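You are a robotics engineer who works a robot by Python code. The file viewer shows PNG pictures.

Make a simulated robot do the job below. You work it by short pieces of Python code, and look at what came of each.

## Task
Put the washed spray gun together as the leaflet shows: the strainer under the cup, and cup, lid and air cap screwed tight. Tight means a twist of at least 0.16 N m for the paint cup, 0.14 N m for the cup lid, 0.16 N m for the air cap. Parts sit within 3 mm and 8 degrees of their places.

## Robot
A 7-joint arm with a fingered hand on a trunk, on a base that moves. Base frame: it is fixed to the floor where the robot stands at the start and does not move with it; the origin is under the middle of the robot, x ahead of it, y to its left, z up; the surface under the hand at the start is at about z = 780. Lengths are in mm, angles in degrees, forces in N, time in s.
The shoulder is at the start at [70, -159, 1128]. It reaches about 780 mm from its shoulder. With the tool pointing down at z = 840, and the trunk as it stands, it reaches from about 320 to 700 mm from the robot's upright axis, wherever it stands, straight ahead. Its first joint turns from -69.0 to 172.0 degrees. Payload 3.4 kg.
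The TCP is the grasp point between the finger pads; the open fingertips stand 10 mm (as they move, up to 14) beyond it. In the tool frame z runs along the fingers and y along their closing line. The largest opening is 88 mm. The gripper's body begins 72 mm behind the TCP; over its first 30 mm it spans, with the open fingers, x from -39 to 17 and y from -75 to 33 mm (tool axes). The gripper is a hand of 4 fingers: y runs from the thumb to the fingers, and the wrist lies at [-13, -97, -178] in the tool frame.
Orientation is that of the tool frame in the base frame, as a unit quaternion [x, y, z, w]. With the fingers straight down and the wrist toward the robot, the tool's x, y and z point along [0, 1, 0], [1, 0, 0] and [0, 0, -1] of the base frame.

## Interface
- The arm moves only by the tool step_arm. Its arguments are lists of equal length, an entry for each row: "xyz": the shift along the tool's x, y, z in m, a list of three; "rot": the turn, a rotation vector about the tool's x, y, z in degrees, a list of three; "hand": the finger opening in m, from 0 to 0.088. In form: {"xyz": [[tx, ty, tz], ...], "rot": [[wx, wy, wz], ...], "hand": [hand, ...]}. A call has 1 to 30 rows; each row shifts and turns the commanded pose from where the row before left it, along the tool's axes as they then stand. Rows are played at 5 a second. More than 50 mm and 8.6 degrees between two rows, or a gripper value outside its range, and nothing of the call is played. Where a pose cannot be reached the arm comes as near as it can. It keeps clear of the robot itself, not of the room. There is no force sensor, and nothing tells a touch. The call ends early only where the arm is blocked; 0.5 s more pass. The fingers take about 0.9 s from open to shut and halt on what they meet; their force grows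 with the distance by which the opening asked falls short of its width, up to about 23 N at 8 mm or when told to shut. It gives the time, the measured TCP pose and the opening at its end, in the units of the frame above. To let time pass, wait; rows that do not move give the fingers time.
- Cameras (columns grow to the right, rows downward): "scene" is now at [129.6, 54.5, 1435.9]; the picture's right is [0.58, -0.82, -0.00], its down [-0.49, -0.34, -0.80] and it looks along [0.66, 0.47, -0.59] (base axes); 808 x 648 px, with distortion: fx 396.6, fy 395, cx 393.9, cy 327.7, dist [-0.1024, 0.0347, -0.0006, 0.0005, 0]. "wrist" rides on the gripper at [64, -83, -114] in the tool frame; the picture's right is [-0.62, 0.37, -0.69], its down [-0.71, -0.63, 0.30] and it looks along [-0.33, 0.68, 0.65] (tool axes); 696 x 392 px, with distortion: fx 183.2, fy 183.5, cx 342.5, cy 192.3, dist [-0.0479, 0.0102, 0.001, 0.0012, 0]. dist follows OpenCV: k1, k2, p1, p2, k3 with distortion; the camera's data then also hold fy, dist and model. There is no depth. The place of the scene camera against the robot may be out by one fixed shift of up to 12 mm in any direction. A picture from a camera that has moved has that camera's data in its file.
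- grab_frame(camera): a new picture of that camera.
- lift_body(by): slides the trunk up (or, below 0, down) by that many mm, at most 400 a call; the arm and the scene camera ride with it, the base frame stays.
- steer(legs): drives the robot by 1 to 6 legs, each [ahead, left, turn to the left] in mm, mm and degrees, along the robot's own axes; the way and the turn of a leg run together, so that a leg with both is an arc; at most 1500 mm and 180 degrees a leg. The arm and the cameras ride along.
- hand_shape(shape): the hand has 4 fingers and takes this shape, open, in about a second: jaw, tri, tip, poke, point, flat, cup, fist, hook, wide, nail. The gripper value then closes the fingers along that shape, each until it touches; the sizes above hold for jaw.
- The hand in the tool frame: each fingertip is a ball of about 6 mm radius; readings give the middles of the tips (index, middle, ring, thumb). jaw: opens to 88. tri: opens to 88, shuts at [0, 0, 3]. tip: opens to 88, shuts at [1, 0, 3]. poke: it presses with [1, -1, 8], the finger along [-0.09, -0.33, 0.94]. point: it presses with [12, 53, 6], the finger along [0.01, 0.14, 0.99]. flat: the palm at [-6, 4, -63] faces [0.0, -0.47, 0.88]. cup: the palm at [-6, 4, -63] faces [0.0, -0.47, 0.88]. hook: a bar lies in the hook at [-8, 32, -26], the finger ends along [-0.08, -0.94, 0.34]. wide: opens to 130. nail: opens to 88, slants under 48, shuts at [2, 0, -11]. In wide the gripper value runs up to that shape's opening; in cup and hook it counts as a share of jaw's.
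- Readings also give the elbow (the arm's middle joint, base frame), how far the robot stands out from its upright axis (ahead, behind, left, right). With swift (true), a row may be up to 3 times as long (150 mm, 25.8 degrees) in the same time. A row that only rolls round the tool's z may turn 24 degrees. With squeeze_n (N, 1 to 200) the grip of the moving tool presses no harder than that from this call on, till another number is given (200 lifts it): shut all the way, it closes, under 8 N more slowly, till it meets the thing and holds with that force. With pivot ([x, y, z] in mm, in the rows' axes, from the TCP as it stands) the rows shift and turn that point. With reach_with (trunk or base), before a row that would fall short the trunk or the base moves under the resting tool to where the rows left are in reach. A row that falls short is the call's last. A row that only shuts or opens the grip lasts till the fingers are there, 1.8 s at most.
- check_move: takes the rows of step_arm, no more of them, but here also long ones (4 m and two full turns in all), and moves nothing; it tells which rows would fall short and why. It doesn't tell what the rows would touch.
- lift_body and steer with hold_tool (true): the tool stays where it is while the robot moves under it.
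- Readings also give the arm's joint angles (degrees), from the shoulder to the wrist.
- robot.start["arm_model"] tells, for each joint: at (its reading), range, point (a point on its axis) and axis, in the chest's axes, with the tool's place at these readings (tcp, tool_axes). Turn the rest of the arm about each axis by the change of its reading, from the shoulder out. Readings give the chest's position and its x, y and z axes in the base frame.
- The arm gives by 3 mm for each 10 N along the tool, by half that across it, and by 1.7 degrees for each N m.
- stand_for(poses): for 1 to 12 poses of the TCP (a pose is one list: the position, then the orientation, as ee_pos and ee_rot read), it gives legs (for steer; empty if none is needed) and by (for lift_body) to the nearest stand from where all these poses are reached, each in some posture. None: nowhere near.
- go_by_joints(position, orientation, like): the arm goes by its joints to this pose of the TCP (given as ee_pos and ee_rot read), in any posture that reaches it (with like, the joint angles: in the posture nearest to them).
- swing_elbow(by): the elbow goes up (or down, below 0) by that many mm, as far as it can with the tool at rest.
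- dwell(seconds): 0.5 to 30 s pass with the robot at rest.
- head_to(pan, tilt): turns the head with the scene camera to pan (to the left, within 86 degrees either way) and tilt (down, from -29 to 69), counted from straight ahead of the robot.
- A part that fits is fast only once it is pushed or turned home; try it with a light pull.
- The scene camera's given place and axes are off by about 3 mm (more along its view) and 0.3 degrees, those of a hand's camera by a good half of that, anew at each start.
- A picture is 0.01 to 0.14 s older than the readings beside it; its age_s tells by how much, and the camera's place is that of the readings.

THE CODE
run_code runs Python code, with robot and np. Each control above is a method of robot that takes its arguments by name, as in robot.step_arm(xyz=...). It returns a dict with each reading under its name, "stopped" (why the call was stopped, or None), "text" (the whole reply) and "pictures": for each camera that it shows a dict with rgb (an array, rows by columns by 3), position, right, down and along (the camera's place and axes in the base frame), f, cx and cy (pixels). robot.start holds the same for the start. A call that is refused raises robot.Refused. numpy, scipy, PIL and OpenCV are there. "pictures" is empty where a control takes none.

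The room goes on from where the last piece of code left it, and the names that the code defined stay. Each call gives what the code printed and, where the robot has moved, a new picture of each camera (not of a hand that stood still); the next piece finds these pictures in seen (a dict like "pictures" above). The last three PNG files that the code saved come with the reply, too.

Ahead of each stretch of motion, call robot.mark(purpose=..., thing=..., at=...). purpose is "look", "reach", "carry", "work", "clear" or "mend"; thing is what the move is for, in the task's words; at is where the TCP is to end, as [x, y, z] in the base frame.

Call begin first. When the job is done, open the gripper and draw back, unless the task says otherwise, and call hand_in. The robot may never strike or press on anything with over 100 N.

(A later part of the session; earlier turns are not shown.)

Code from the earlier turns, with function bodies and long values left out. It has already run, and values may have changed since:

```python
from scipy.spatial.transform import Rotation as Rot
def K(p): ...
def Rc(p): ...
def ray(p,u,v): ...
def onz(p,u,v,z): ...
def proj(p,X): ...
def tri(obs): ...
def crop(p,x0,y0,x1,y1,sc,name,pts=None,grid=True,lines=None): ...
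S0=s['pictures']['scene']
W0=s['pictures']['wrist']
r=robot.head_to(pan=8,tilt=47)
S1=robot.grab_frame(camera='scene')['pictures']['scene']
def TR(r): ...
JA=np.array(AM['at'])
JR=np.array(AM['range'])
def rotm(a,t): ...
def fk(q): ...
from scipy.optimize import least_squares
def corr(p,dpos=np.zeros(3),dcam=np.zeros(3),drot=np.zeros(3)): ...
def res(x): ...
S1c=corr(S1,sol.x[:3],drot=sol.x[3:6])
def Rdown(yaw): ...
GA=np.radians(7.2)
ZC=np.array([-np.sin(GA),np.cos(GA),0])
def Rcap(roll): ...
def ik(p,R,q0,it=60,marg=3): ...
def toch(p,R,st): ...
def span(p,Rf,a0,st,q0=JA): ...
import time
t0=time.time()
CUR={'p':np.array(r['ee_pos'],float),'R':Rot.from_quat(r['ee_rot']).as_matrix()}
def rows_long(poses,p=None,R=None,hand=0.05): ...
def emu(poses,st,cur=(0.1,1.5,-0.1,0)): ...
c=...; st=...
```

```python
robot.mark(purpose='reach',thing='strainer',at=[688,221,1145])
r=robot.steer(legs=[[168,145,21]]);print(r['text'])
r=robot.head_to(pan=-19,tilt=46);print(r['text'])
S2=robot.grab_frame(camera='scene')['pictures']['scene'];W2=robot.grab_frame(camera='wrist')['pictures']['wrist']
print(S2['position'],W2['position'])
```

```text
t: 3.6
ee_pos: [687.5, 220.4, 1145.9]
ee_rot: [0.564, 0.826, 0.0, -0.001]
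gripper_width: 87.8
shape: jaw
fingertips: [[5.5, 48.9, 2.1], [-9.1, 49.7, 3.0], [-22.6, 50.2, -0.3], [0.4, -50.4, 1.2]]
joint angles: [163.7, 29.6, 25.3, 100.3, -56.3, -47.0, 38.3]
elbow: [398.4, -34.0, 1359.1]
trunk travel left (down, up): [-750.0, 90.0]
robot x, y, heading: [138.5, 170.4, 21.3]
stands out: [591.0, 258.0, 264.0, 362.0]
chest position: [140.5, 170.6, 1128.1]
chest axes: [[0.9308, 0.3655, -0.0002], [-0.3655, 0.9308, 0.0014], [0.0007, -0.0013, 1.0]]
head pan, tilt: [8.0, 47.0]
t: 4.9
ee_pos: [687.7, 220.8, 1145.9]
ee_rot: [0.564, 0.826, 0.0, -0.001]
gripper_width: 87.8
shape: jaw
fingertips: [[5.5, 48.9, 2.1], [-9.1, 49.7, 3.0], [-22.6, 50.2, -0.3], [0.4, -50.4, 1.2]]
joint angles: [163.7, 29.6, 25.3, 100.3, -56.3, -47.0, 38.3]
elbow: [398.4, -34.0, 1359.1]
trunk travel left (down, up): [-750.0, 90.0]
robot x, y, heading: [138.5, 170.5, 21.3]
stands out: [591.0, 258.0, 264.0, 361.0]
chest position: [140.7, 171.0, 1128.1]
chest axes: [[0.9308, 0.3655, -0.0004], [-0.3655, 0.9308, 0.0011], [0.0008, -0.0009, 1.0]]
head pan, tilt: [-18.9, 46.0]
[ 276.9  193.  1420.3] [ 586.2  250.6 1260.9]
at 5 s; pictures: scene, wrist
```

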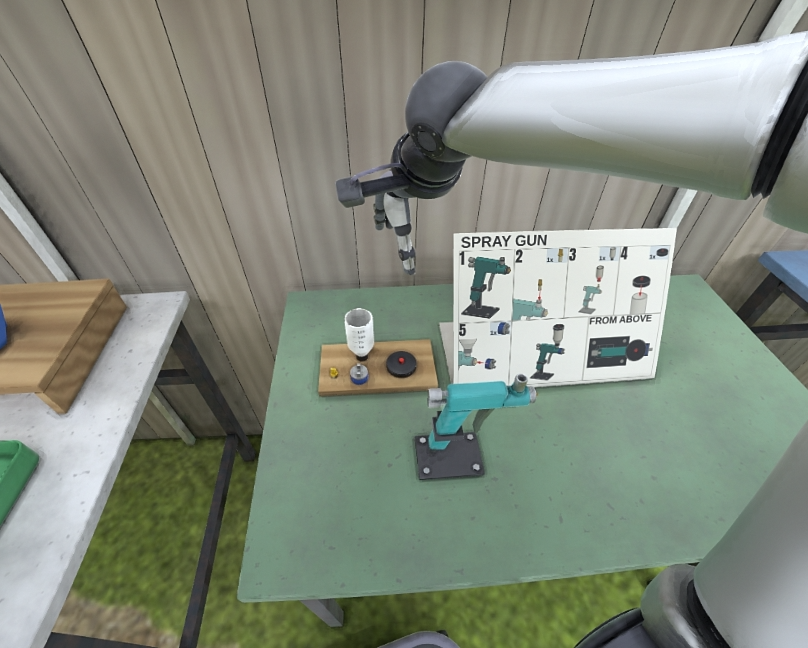

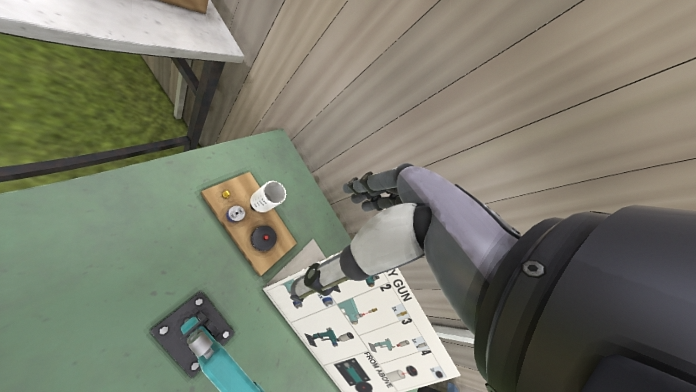

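```python
R_S2=r
crop(S2,312,300,442,402,9,'a.png')
crop(S2,408,365,545,485,9,'b.png')
crop(W2,195,162,305,282,9,'c.png')
```

```text
at 5 s; pictures: a.png, b.png, c.png
```

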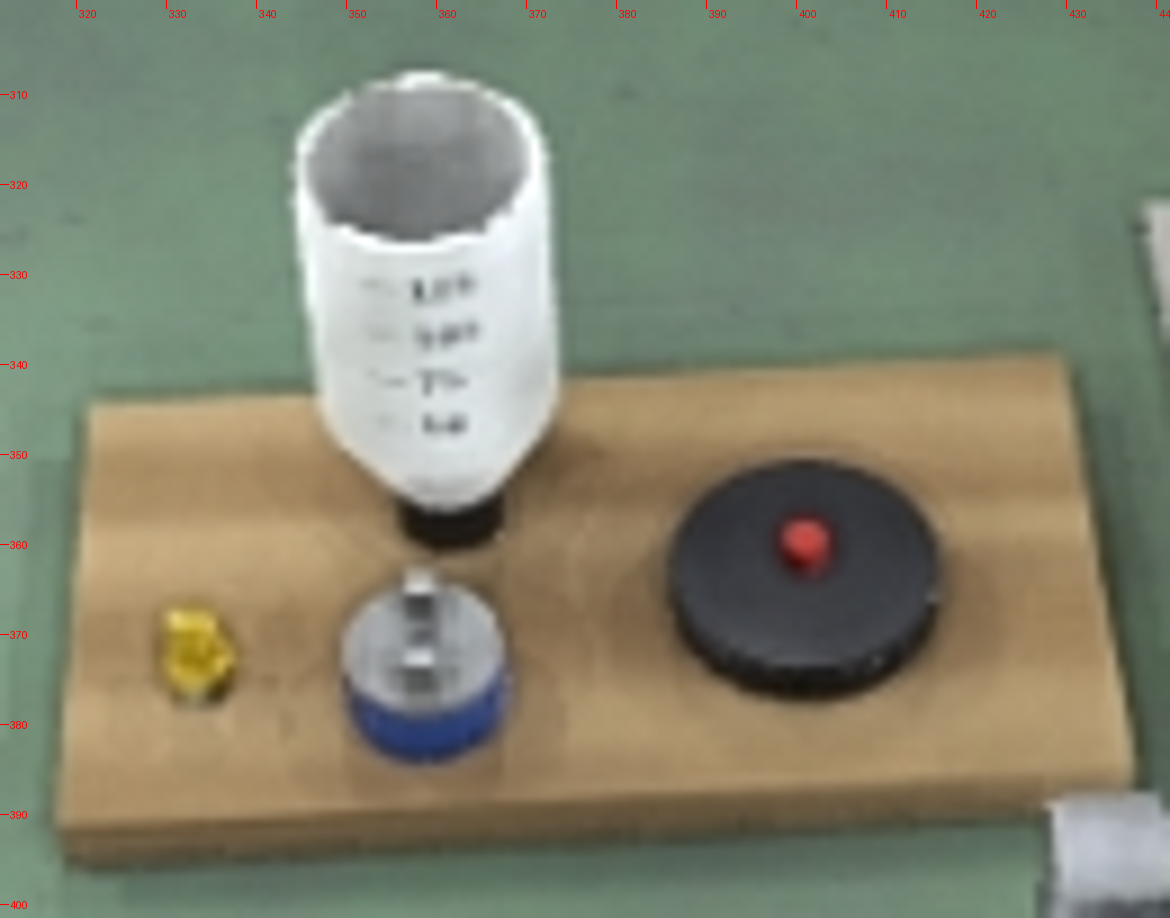

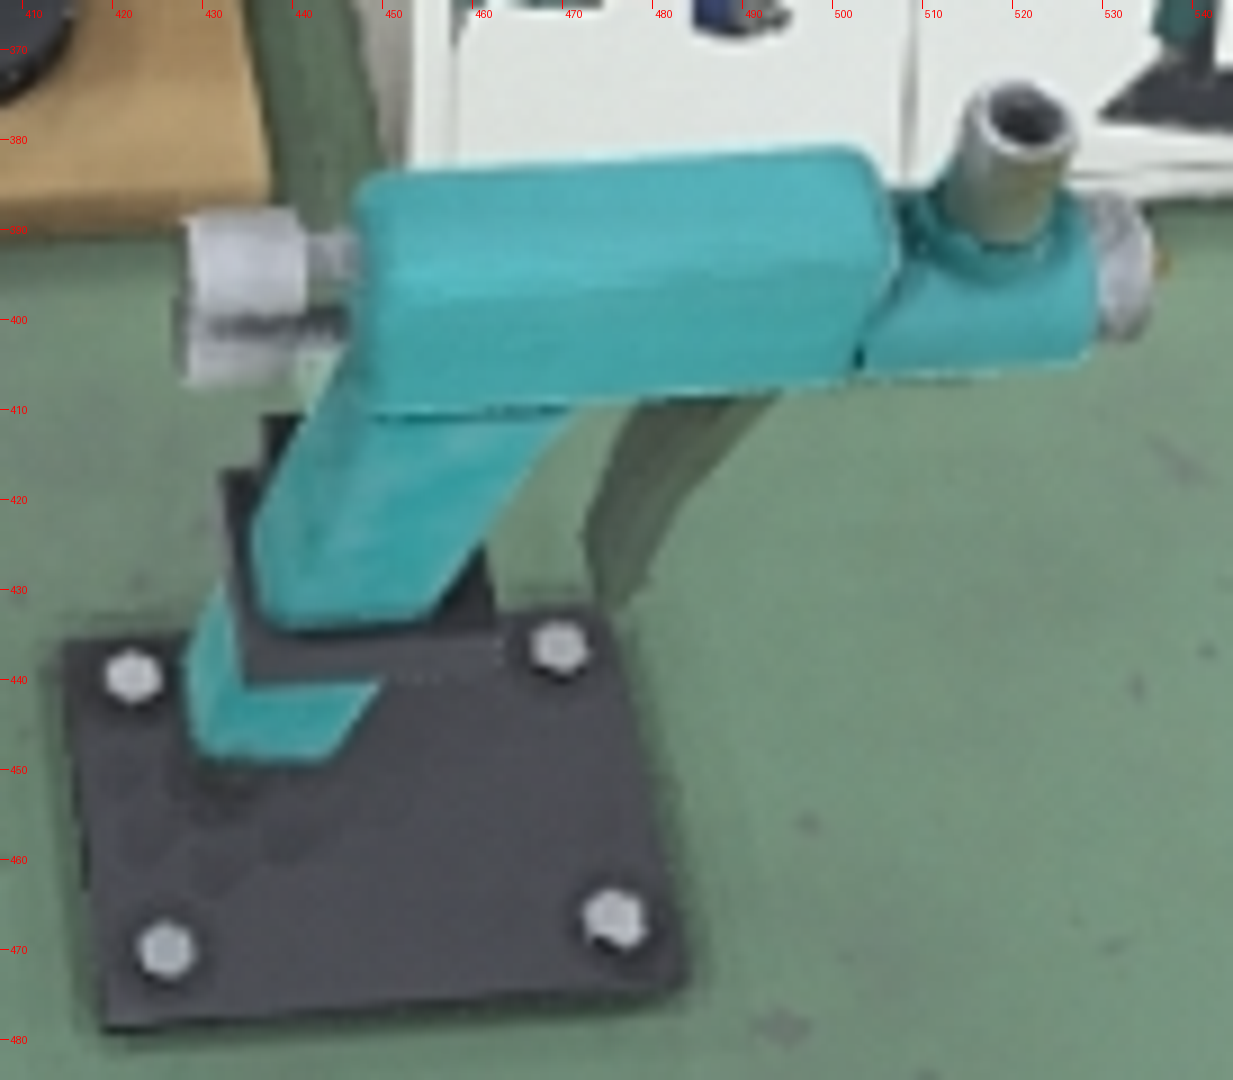

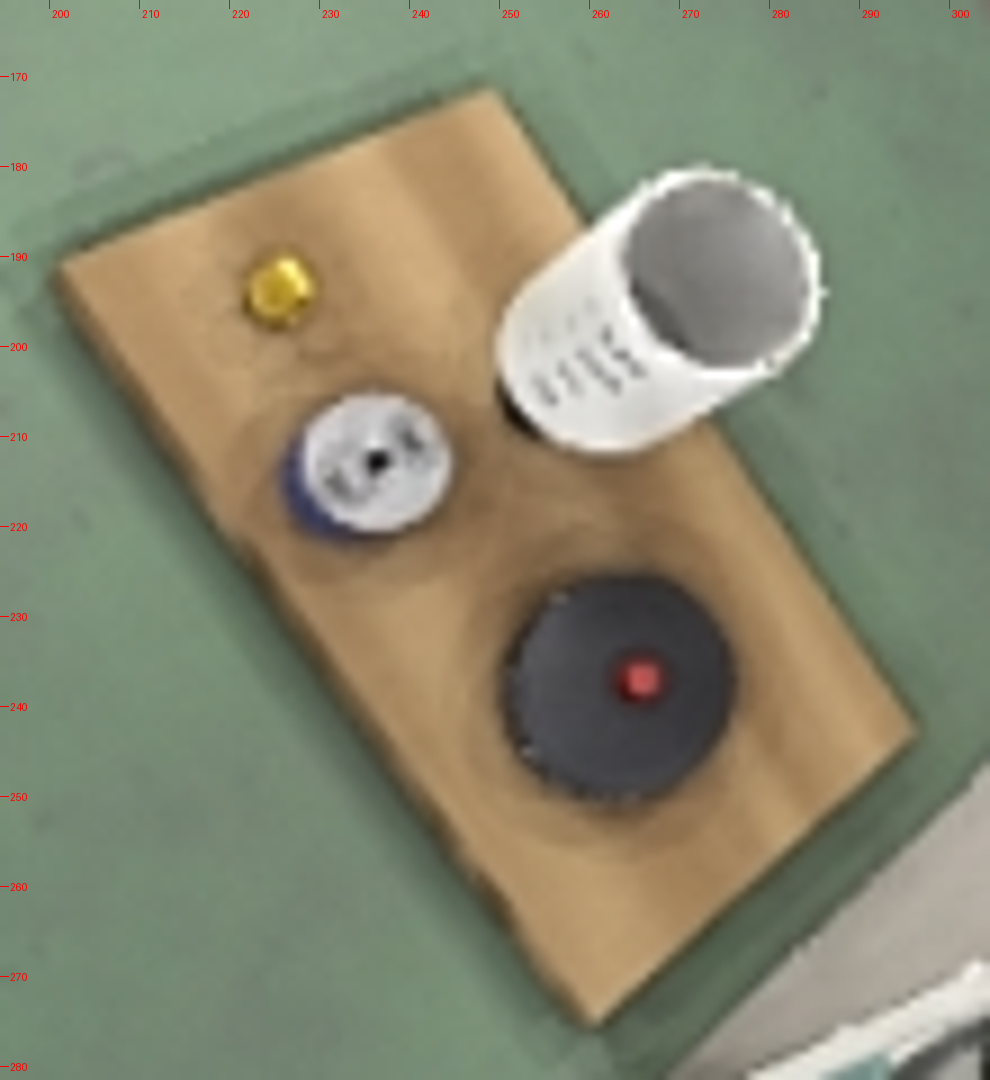

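```python
crop(W2,145,285,265,392,9,'a.png')
crop(S2,450,235,675,390,6,'b.png',grid=False)
crop(S0,425,325,555,425,9,'c.png')
```

```text
at 5 s; pictures: a.png, b.png, c.png
```

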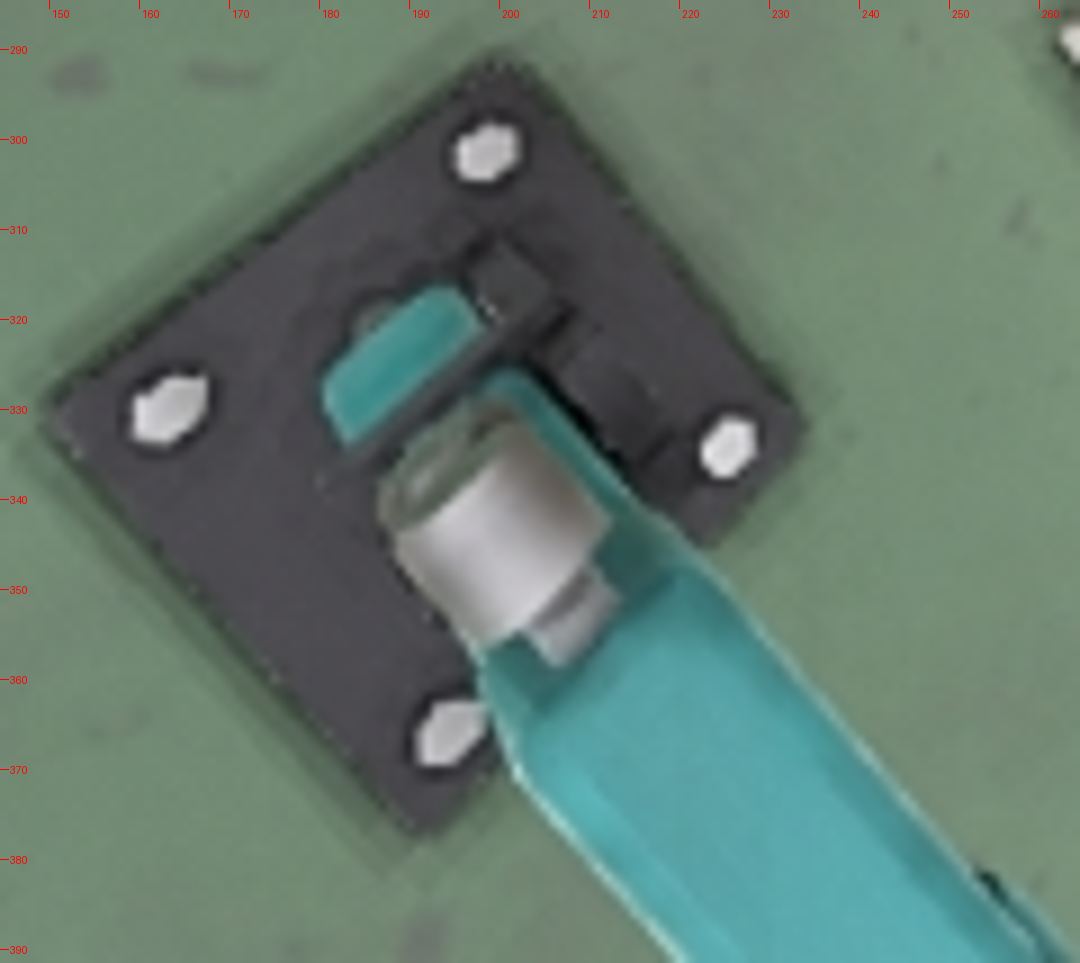

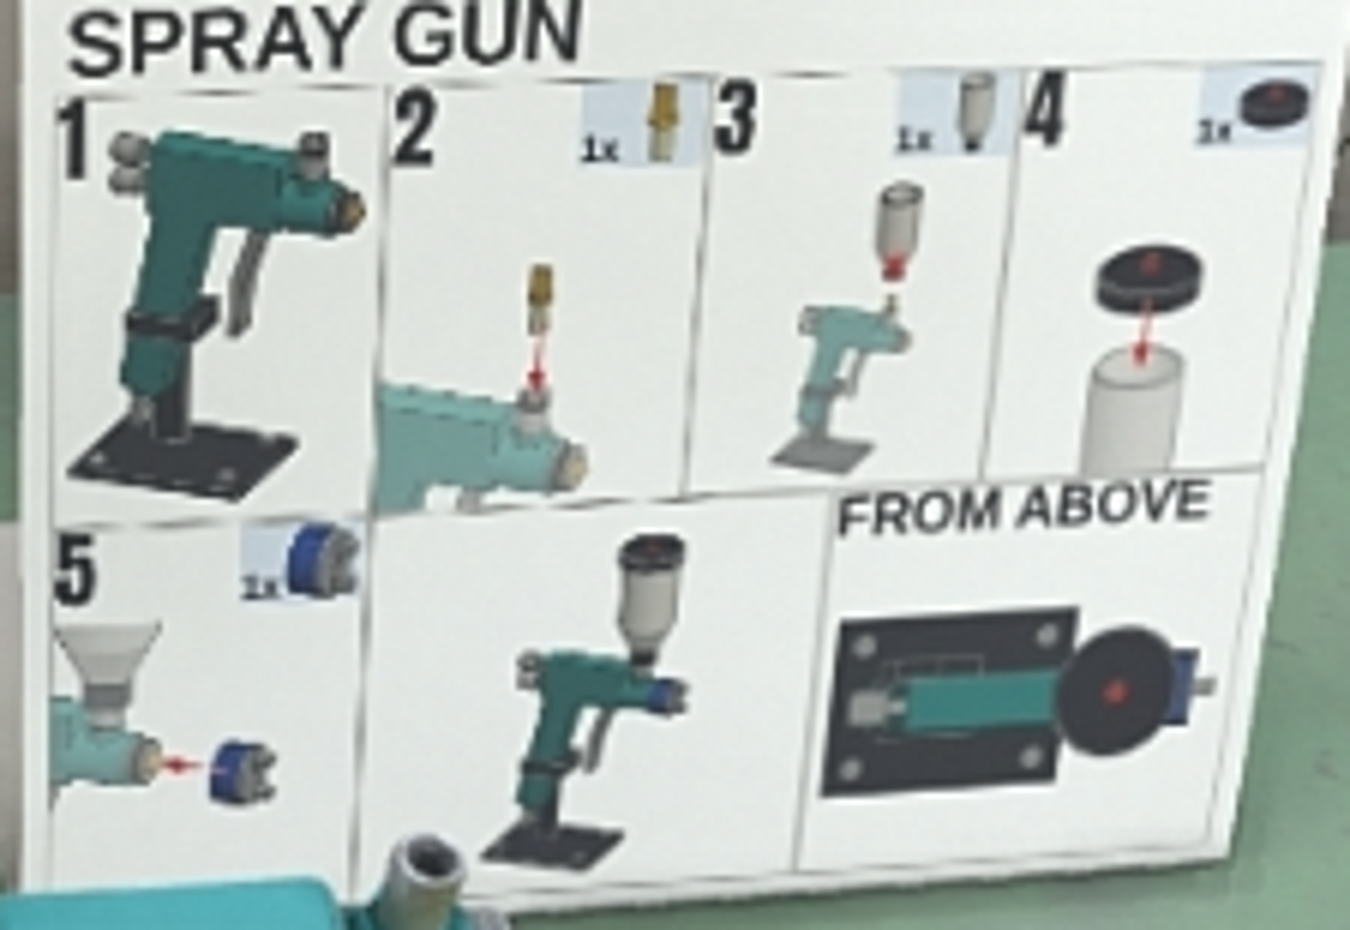

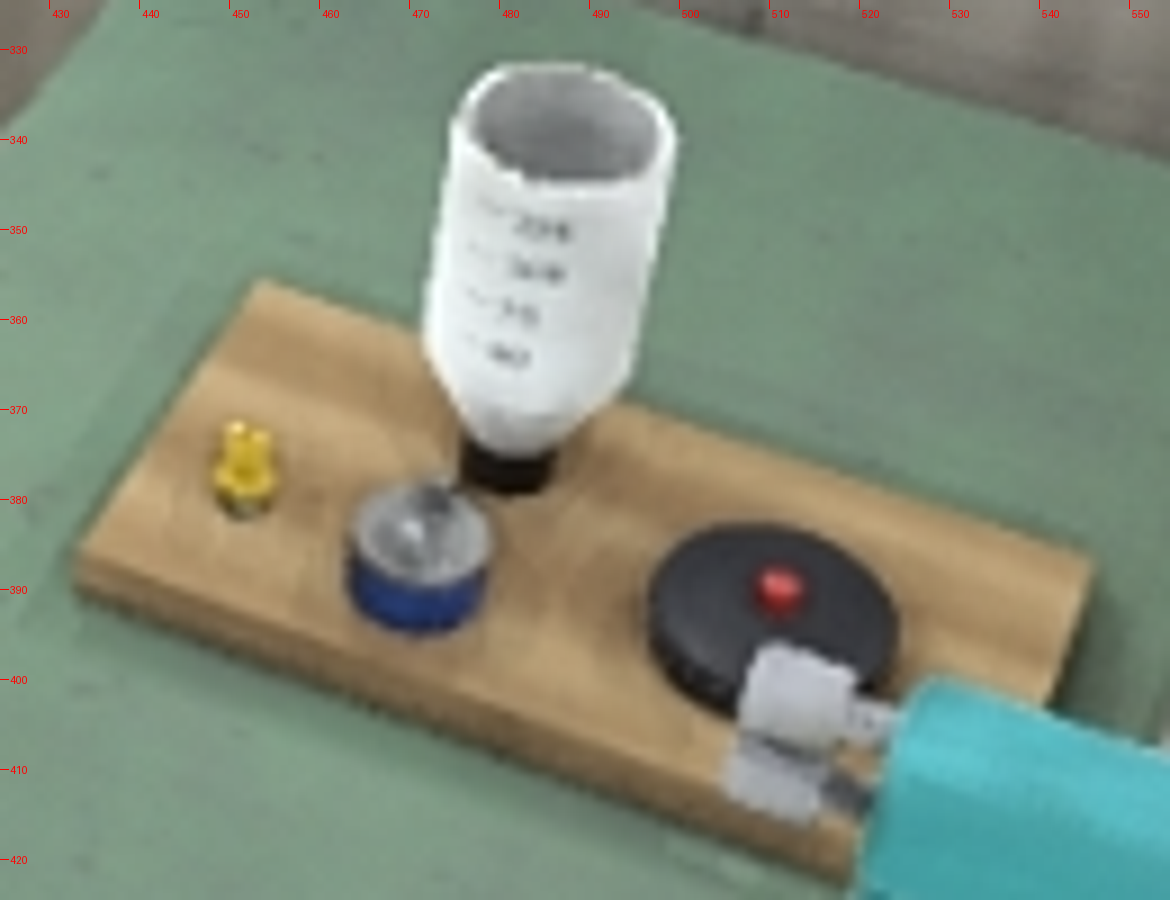

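```python
V={'S0':(S0,'s',0),'S1':(S1,'s',0),'W0':(W0,'w',0),'S2':(S2,'s',21.3),'W2':(W2,'w',0)}
OB={'lidknob':{'S0':(511.2,389.4),'S1':(350.3,296.9),'W0':(185.7,70.2),'S2':(400.7,359.6),'W2':(265.9,236.9)},
'captop':{'S0':(471.4,383.9),'S1':(311.9,303.7),'W0':(138.3,39),'S2':(358.5,371.2),'W2':(236.4,212.7)},
'cuprim':{'S0':(487.2,338.2),'S1':(311.9,255.4),'S2':(358.2,316.9),'W2':(274.5,191.7)},
'strtop':{'S0':(451.9,372.5),'S1':(290.3,300.0),'W0':(111.8,11),'S2':(332.6,368.4),'W2':(226.9,192.6)},
'inlet':{'S0':(593.1,417.5),'S1':(419.2,296.2),'W0':(184.8,103.2),'S2':(521.3,377.6)},
'nozzle':{'S0':(607.5,443.5),'S1':(438.4,315.1),'W0':(202,137.5)},
'b1':{'S0':(487.9,479.1),'S1':(352.4,384.7),'W0':(92.3,129.2),'S2':(426.1,469.9),'W2':(163.4,329.9)},
'b2':{'S0':(532.9,498.1),'S1':(395.9,385.4),'W0':(143.3,162.2),'S2':(475.7,466.3),'W2':(194.7,365.9)},
'b3':{'S0':(540.5,474.1),'S1':(396.8,362.4),'W0':(169,146.2),'S2':(469.6,436.3),'W2':(225.5,334.2)},
'b4':{'S2':(422.3,439.6),'W2':(198.6,301.4)},
'bnl':{'S0':(432.8,386.2),'S1':(276.4,318.4),'W0':(73.7,7.3),'S2':(317.8,391.3),'W2':(200.6,191.7)},
'bfl':{'S0':(453.4,355.4),'S1':(287.3,283.4),'W0':(141.5,7.8),'S2':(321.3,344.3),'W2':(249.1,171.3)},
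'bfr':{'S0':(546.4,386.9),'S1':(381.9,284.7),'S2':(429.8,338.7),'W2':(296.7,242.9)},
'bnr':{'S2':(437.6,385.6),'W2':(260.7,275.9)}}
def camc(p,kind,hd,c,extra=np.zeros(6)):
    if kind=='s': return corr(p,rotm([0,0,1],np.radians(hd))@c[:3]+extra[:3],c[3:6],c[6:9]+extra[3:])
    return corr(p,extra[:3],c[9:12],c[12:15]+extra[3:])
def BA(verbose=True):
    global CAL,PT,VC
    vn=list(V);pn=list(OB);nv=len(vn)
    def un(x):
        return {v:camc(*V[v],x[:15],x[15+6*i:21+6*i]) for i,v in enumerate(vn)},{k:x[15+6*nv+3*i:18+6*nv+3*i] for i,k in enumerate(pn)}
    def res(x):
        C,Pt=un(x);o=[]
        for v in vn:
            ks=[k for k in pn if v in OB[k]]
            if ks:o+=list(((proj(C[v],[Pt[k] for k in ks])-np.array([OB[k][v] for k in ks]))/.35).ravel())
        o+=list(x[:3]/8)+list(x[3:6]/2.5)+list(x[6:9]/.3)+list(x[9:12]/1.6)+list(x[12:15]/.18)
        o+=list((x[15:15+6*nv].reshape(-1,6)/[.4,.4,.4,.05,.05,.05]).ravel())
        return np.array(o)
    x0=np.r_[np.zeros(15+6*nv),np.concatenate([tri([(V[v][0],*uv) for v,uv in OB[k].items()])[0] for k in pn])]
    sol=least_squares(res,x0,loss='soft_l1');CAL=sol.x[:15];VC,PT=un(sol.x)
    sd=np.sqrt(np.diag(np.linalg.inv(sol.jac.T@sol.jac)))
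    if verbose:
        print(sol.cost,CAL,'\n',sd[:15])
        for i,k in enumerate(pn):print(k,PT[k],sd[15+6*nv+3*i:18+6*nv+3*i],{v:np.round(proj(VC[v],PT[k])[0]-uv,1).tolist() for v,uv in OB[k].items() if np.abs(proj(VC[v],PT[k])[0]-uv).max()>.5})
BA()
```

```text
14.879804399953581 [-0.06  6.09  2.3  -1.14 -1.4   2.82  0.09 -0.46 -0.17 -0.06  0.08  0.03 -0.06  0.07  0.12] 
 [1.65 1.83 3.87 1.91 2.51 2.59 0.15 0.16 0.13 1.57 1.5  1.59 0.16 0.16 0.11]
lidknob [772.85 214.42 820.71] [2.7  2.07 2.53] {}
captop [739.91 294.2  820.11] [2.61 2.01 2.59] {}
cuprim [792.73 294.81 913.88] [3.05 2.05 2.92] {}
strtop [738.3  342.92 827.68] [2.63 2.02 2.63] {}
inlet [ 600.15   48.83 1000.81] [2.02 1.84 2.  ] {}
nozzle [603.26  15.78 960.66] [2.19 1.91 2.31] {}
b1 [559.16 164.29 794.15] [2.15 1.85 2.3 ] {}
b2 [568.77  81.52 794.87] [2.2  1.92 2.26] {}
b3 [624.4   87.8  794.24] [2.32 1.97 2.31] {}
b4 [614.65 170.86 794.16] [2.32 1.96 2.92] {}
bnl [702.52 368.58 800.43] [2.63 2.17 2.85] {'S0': [0.6, -0.3]}
bfl [821.31 383.38 800.89] [3.05 2.23 2.97] {}
bfr [848.54 155.69 800.33] [3.42 2.24 3.14] {}
bnr [728.56 141.44 799.09] [3.02 2.23 3.72] {}
at 5 s; pictures: none, as the robot has not moved
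```

```python
from scipy.spatial.transform import Slerp
GA=np.radians(6.7);ZC=np.array([-np.sin(GA),np.cos(GA),0])
CUR={'p':np.array(r['ee_pos'],float),'R':Rot.from_quat(r['ee_rot']).as_matrix(),'h':0.088}
LOG=[]
def rep(r,full=False):
    p,R=TR(r);dp=p-CUR['p'];dr=np.degrees(Rot.from_matrix(CUR['R'].T@R).as_rotvec())
    print('t',r['t'],'pos',p,'err',dp,'rot err(tool)',dr,'w',r['gripper_width'],'stop',r['stopped'],'\n  tips',r['fingertips'],'q',r['joint angles'],'elb',r['elbow'])
    if full or 'short' in r['text']:print(r['text'])
def plan(wps,v=40,w=8,blend=60,ease=True):
    # wps: list of (p,R,hand); returns list of (p,R,hand) rows
    pts=[(CUR['p'],CUR['R'],CUR['h'])]+[(np.array(a,float),b,c) for a,b,c in wps]
    L=[max(np.linalg.norm(b[0]-a[0])/v,np.degrees(Rot.from_matrix(a[1].T@b[1]).magnitude())/w,1e-6) for a,b in zip(pts,pts[1:])]
    def lerp(a,b,t): return (a[0]+(b[0]-a[0])*t,a[1]@Rot.from_rotvec(Rot.from_matrix(a[1].T@b[1]).as_rotvec()*t).as_matrix(),a[2]+(b[2]-a[2])*t)
    D=[pts[0]];prev=pts[0]
    for i in range(1,len(pts)):
        if i<len(pts)-1:
            fa=min(.5,blend/v/L[i-1]);fb=min(.5,blend/v/L[i])
            A=lerp(pts[i],pts[i-1],fa);B=lerp(pts[i],pts[i+1],fb)
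            D+=[lerp(prev,A,t) for t in np.linspace(0,1,20)[1:]]
            D+=[lerp(lerp(A,pts[i],t),lerp(pts[i],B,t),t) for t in np.linspace(0,1,20)[1:]];prev=B
        else: D+=[lerp(prev,pts[i],t) for t in np.linspace(0,1,20)[1:]]
    ds=[max(np.linalg.norm(b[0]-a[0])/v,np.degrees(Rot.from_matrix(a[1].T@b[1]).magnitude())/w,1e-9) for a,b in zip(D,D[1:])]
    S=np.r_[0,np.cumsum(ds)];n=1
    while True:
        wt=np.array([min(1,(k+1)*.4,(n-k)*.35) for k in range(n)]) if ease else np.ones(n)
        if wt.sum()>=S[-1]-1e-6:break
        n+=1
    out=[]
    for sv in np.cumsum(wt)/wt.sum()*S[-1]:
        j=min(max(np.searchsorted(S,sv)-1,0),len(D)-2);out.append(lerp(D[j],D[j+1],min(1,(sv-S[j])/(S[j+1]-S[j]))))
    return out
def torows(rows):
    d=rows_long([(a,b) for a,b,c in rows]);d['hand']=[float(np.clip(c,0,.088)) for a,b,c in rows];return d
def play(rows,check=True,**kw):
    global r
    for i in range(0,len(rows),30):
        ch=rows[i:i+30];d=torows(ch)
        if check:
            c=robot.check_move(**d)
            if 'every row is in reach' not in c['text']: print('NOT PLAYED',c['text']);return None
        r=robot.step_arm(**d,**kw);CUR['p'],CUR['R'],CUR['h']=ch[-1];LOG.append((dict(CUR),{k:v for k,v in r.items() if k!='pictures'}));rep(r)
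        if r['stopped']:print(r['text']);return r
    return r
def go(wps,v=40,w=8,blend=60,ease=True,**kw): return play(plan(wps,v,w,blend,ease),**kw)
def snap(tag):
    a=robot.grab_frame(camera='scene')['pictures']['scene'];b=robot.grab_frame(camera='wrist')['pictures']['wrist']
    globals()['S'+tag]=a;globals()['W'+tag]=b;globals()['R_'+tag]=r
    return camc(a,'s',21.3,CAL),camc(b,'w',0,CAL)
robot.mark(purpose='reach',thing='strainer',at=[738,343,865])
r=robot.hand_shape(shape='tip');print(r['text'])
go([((735,345,1000),Rdown(50),.04),((738,343,865),Rdown(50),.03)],v=35)
Sc,Wc=snap('3')
```

```text
t: 5.8
ee_pos: [687.6, 220.8, 1145.9]
ee_rot: [0.564, 0.826, 0.0, -0.001]
gripper_width: 83.0
shape: tip
fingertips: [[-0.1, 48.7, 2.0], [-7.7, -3.1, -38.1], [-20.6, -6.2, -42.3], [0.4, -50.4, 1.2]]
joint angles: [163.8, 29.6, 25.3, 100.3, -56.3, -47.0, 38.3]
elbow: [398.4, -34.0, 1359.1]
trunk travel left (down, up): [-750.0, 90.0]
robot x, y, heading: [138.5, 170.4, 21.3]
stands out: [584.0, 258.0, 264.0, 361.0]
chest position: [140.6, 171.0, 1128.1]
chest axes: [[0.9308, 0.3655, -0.0004], [-0.3655, 0.9308, 0.0011], [0.0008, -0.0009, 1.0]]
head pan, tilt: [-18.9, 46.0]
t 9.6 pos [738.1 346.2 865.6] err [0.1 3.2 0.6] rot err(tool) [ 0.04  0.11 -0.12] w 31.2 stop None 
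  tips [[-0.1, 21.3, 2.9], [-7.3, -3.1, -39.4], [-21.1, -6.0, -47.4], [0.0, -21.5, 1.5]] q [113.2, 17.9, 32.4, 78.5, -62.1, -15.1, 16.5] elb [528.2, 77.0, 1214.9]
at 10 s; pictures: scene, wrist
```

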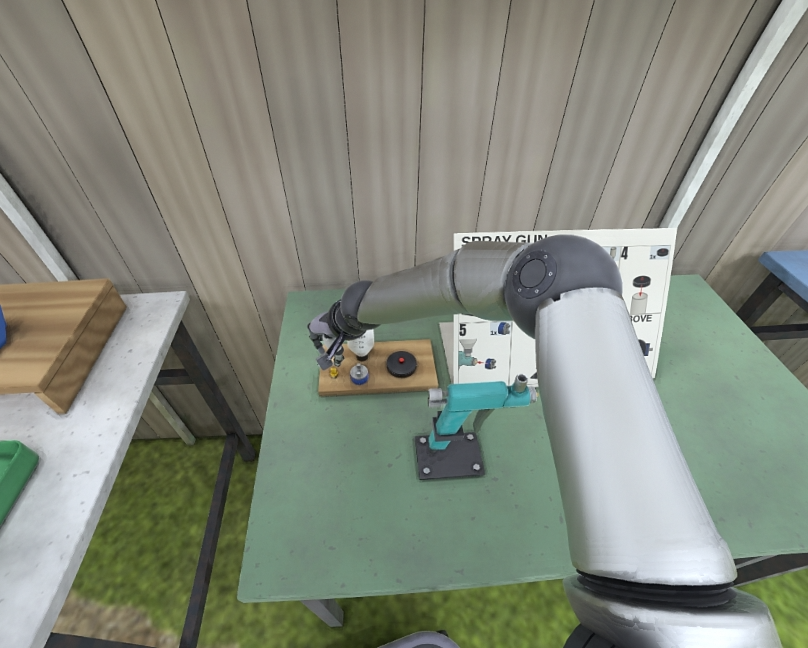

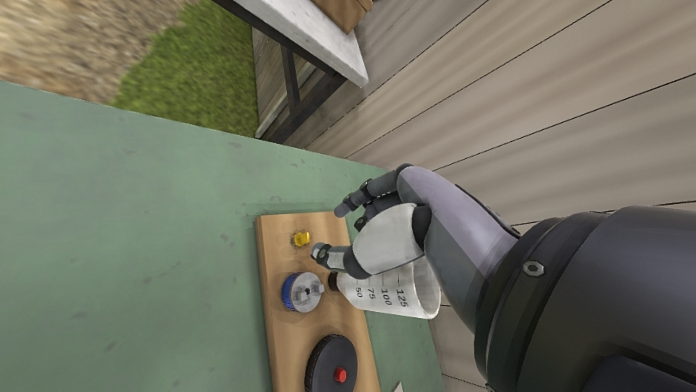

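```python
print(r['text'])
crop(Wc,275,195,365,275,12,'a.png',pts=[PT['strtop'],PT['strtop']-[0,0,27.5]])
crop(Wc,250,200,450,392,5.5,'b.png',pts=[PT[k] for k in ['lidknob','captop','cuprim','bnl','bfl']])
crop(Sc,300,305,390,400,10,'c.png')
```

```text
t: 9.6
ee_pos: [738.1, 346.2, 865.6]
ee_rot: [0.341, 0.94, 0.0, -0.001]
gripper_width: 31.2
shape: tip
fingertips: [[-0.1, 21.3, 2.9], [-7.3, -3.1, -39.4], [-21.1, -6.0, -47.4], [0.0, -21.5, 1.5]]
joint angles: [113.2, 17.9, 32.4, 78.5, -62.1, -15.1, 16.5]
elbow: [528.2, 77.0, 1214.9]
joints allow a turn about the tool's z of: [40.0, -60.0]
trunk travel left (down, up): [-750.0, 90.0]
robot x, y, heading: [138.5, 170.4, 21.3]
stands out: [663.0, 258.0, 264.0, 304.0]
chest position: [141.5, 172.3, 1126.4]
chest axes: [[0.9308, 0.3655, -0.001], [-0.3655, 0.9308, 0.0009], [0.0012, -0.0005, 1.0]]
head pan, tilt: [-18.9, 46.0]
at 10 s; pictures: a.png, b.png, c.png
```

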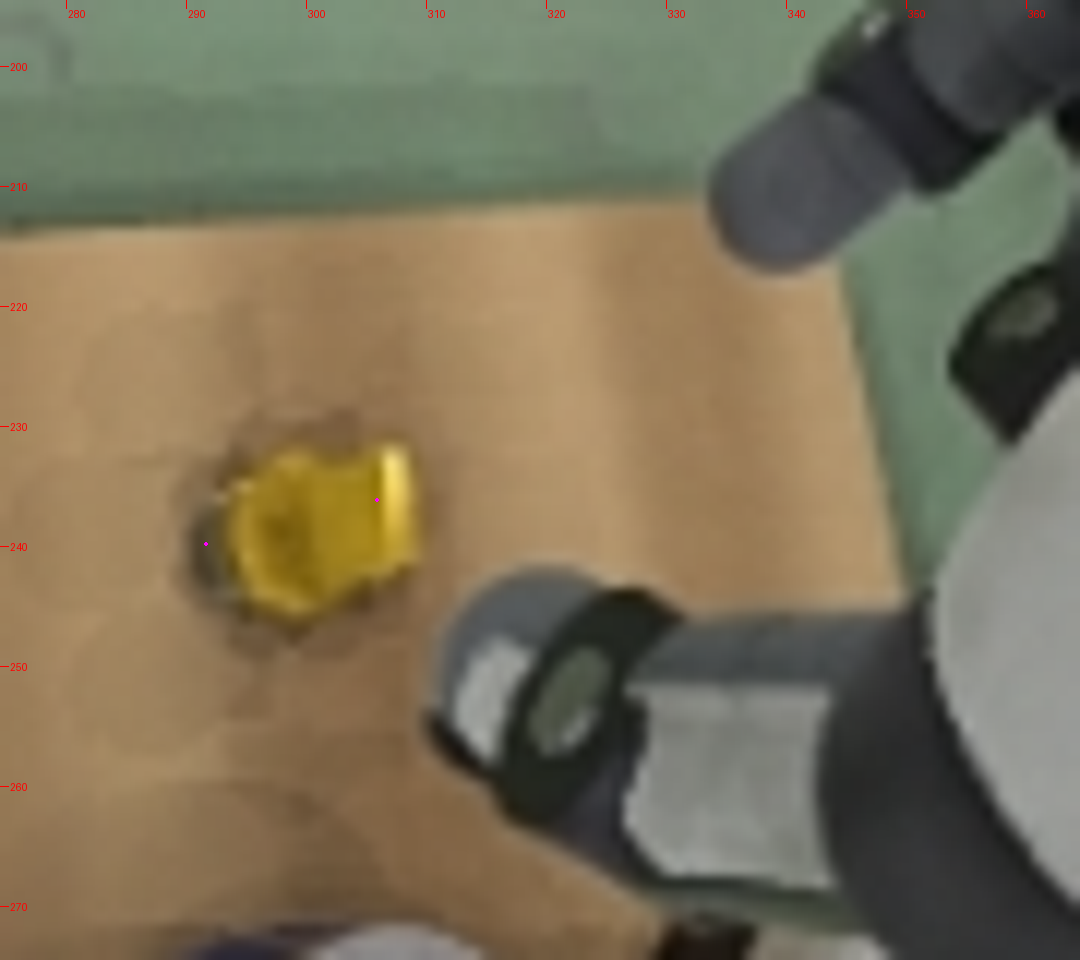

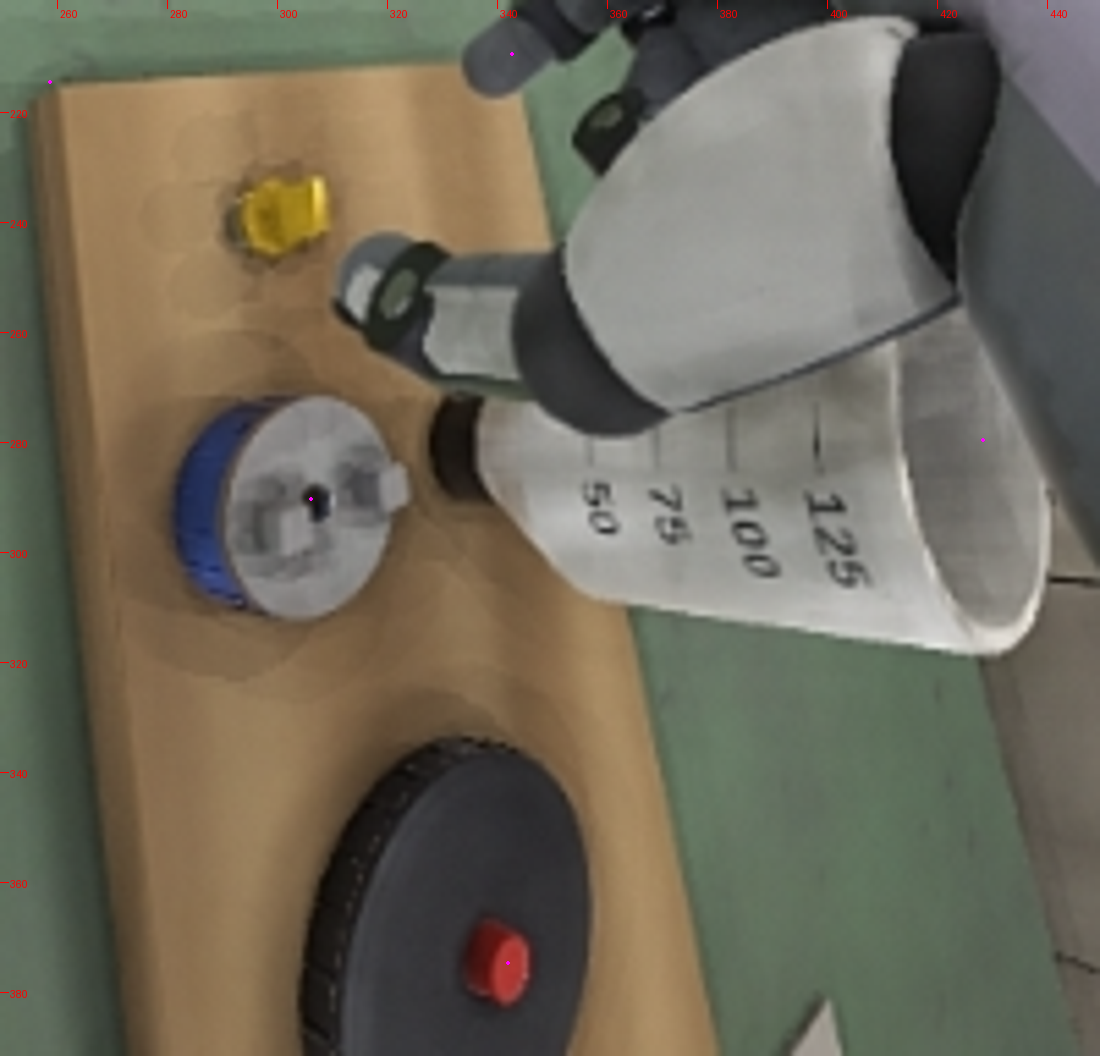

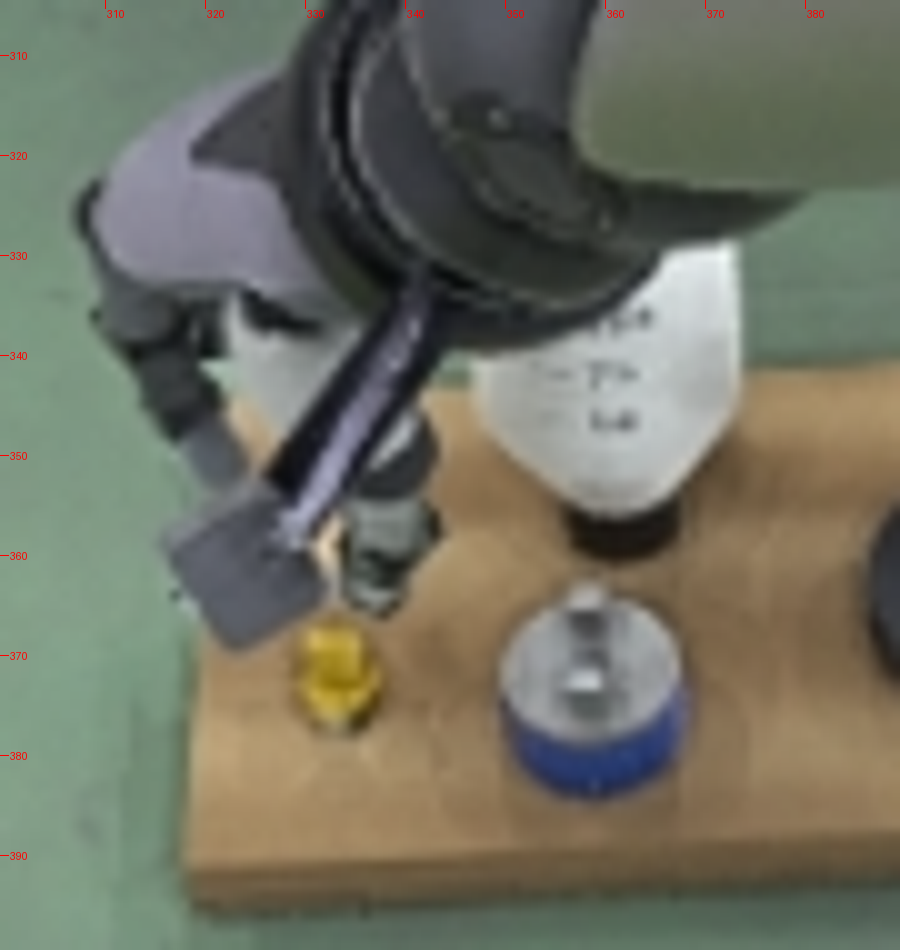

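```python
V['W3']=(W3,'w',0)
OB['strtop']['W3']=(307.4,236.5);OB['captop']['W3']=(307.0,291.0);OB['lidknob']['W3']=(342.6,375.5);OB['bnl']['W3']=(260.8,215.4)
BA()
C=VC['W3'];zt=PT['strtop'][2]
a=onz(C,307.0,231.5,zt);b=onz(C,307.8,241.6,zt);print(a,b,np.linalg.norm(a-b),np.degrees(np.arctan2(-(a-b)[0],(a-b)[1])))
def circ(c,rad,n=(0,0,1),m=48):
    n=np.array(n,float);n/=np.linalg.norm(n);u=np.cross(n,[1,0,0] if abs(n[0])<.9 else [0,1,0]);u/=np.linalg.norm(u);w=np.cross(n,u)
    t=np.linspace(0,2*np.pi,m+1);return np.array(c)+rad*(np.outer(np.cos(t),u)+np.outer(np.sin(t),w))
sx,sy=PT['strtop'][:2]
crop(C,280,220,325,260,20,'a.png',lines=[circ((sx,sy,812),7.5),circ((sx,sy,800.5),5.5)],pts=[(sx,sy,z) for z in range(800,831,5)])
crop(VC['W0'],95,0,135,35,20,'b.png',lines=[circ((sx,sy,812),7.5),circ((sx,sy,800.5),5.5)],pts=[(sx,sy,z) for z in range(800,831,5)])
```

```text
17.470318027342294 [ 0.75  5.91  2.89 -1.38 -1.59  3.03  0.09 -0.43 -0.15  0.02 -0.77  0.53 -0.04  0.2   0.11] 
 [1.53 1.78 4.01 1.95 2.61 2.68 0.14 0.15 0.13 1.46 1.54 1.57 0.13 0.16 0.1 ]
lidknob [774.6  214.26 820.66] [1.93 1.74 1.95] {}
captop [741.97 294.29 819.63] [1.96 1.63 2.14] {}
cuprim [794.87 294.99 913.74] [2.55 1.87 2.66] {}
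strtop [741.11 343.67 826.71] [2.1  1.66 2.32] {}
inlet [ 601.58   48.75 1001.04] [1.7  1.64 2.04] {}
nozzle [604.65  15.63 960.93] [1.91 1.71 2.34] {}
b1 [561.1  164.37 793.46] [1.63 1.51 2.23] {}
b2 [570.66  81.45 794.26] [1.7  1.59 2.23] {}
b3 [626.38  87.7  793.68] [1.82 1.66 2.25] {}
b4 [616.63 170.92 793.56] [1.82 1.65 2.85] {}
bnl [705.23 369.06 799.68] [2.06 1.65 2.57] {'S0': [0.7, -0.3], 'W2': [0.4, -0.6]}
bfl [823.96 383.8  800.19] [2.42 1.91 2.54] {}
bfr [851.13 155.58 799.69] [2.92 1.95 2.97] {}
bnr [730.77 141.36 798.53] [2.58 1.94 3.63] {}
[741.12 348.71 826.71] [741.35 338.89 826.71] 9.830518858078118 1.3472557872008144
at 10 s; pictures: a.png, b.png
```

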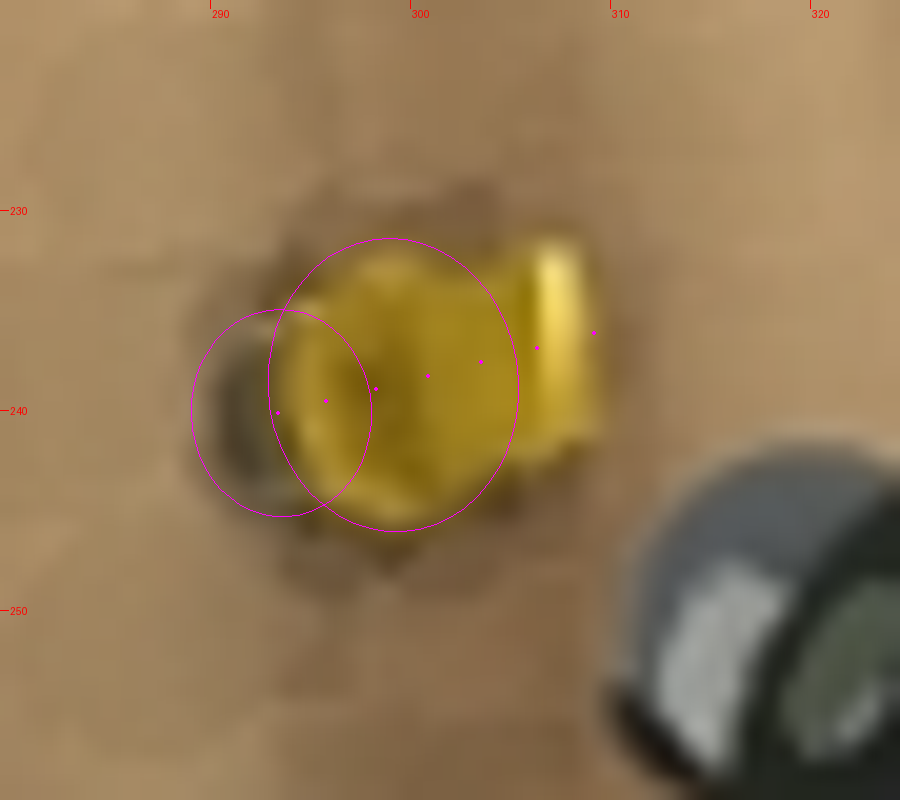

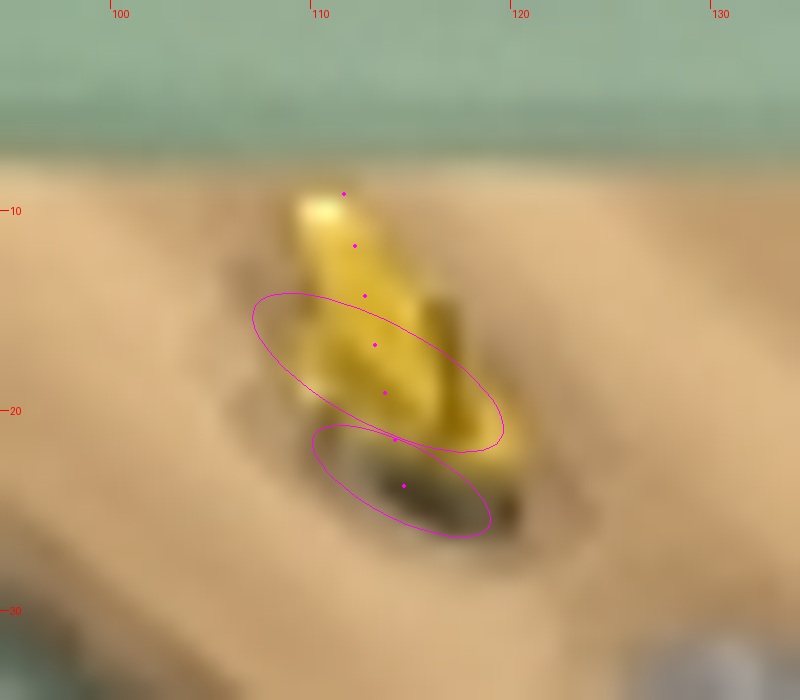

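```python
def sync():
    CUR['p'],CUR['R']=TR(r)[0],CUR['R']
sync()
RS=Rdown(6)@rotm([0,1,0],np.radians(-18))
tgt=np.array([741.1,343.7,821.5])-RS@[0.3,0,3]
print(tgt)
robot.mark(purpose='reach',thing='strainer',at=tgt.tolist())
go([((740,346,856),Rdown(28)@rotm([0,1,0],np.radians(-15)),.025),(tgt+[0,0,12],RS,.02)],v=15,w=7,blend=20)
Sc,Wc=snap('4')
p,R=TR(r)
crop(Wc,290,195,370,275,13,'a.png',pts=np.r_[[PT['strtop']],np.array(r['fingertips'])@R.T+p])
crop(Sc,295,305,390,400,10,'c.png')
```

```text
[741.03 344.34 824.45]
t 12.3 pos [740.6 342.8 836.3] err [-0.43 -1.54 -0.15] rot err(tool) [ 0.17  0.17 -0.18] w 20.2 stop None 
  tips [[1.0, 16.2, 3.4], [-7.3, -3.1, -39.4], [-21.1, -6.0, -47.4], [-0.1, -17.1, 2.4]] q [110.8, -12.6, 15.3, 66.5, -73.7, -42.6, 81.4] elb [480.2, 210.9, 1199.4]
at 12 s; pictures: scene, wrist, a.png, c.png
```

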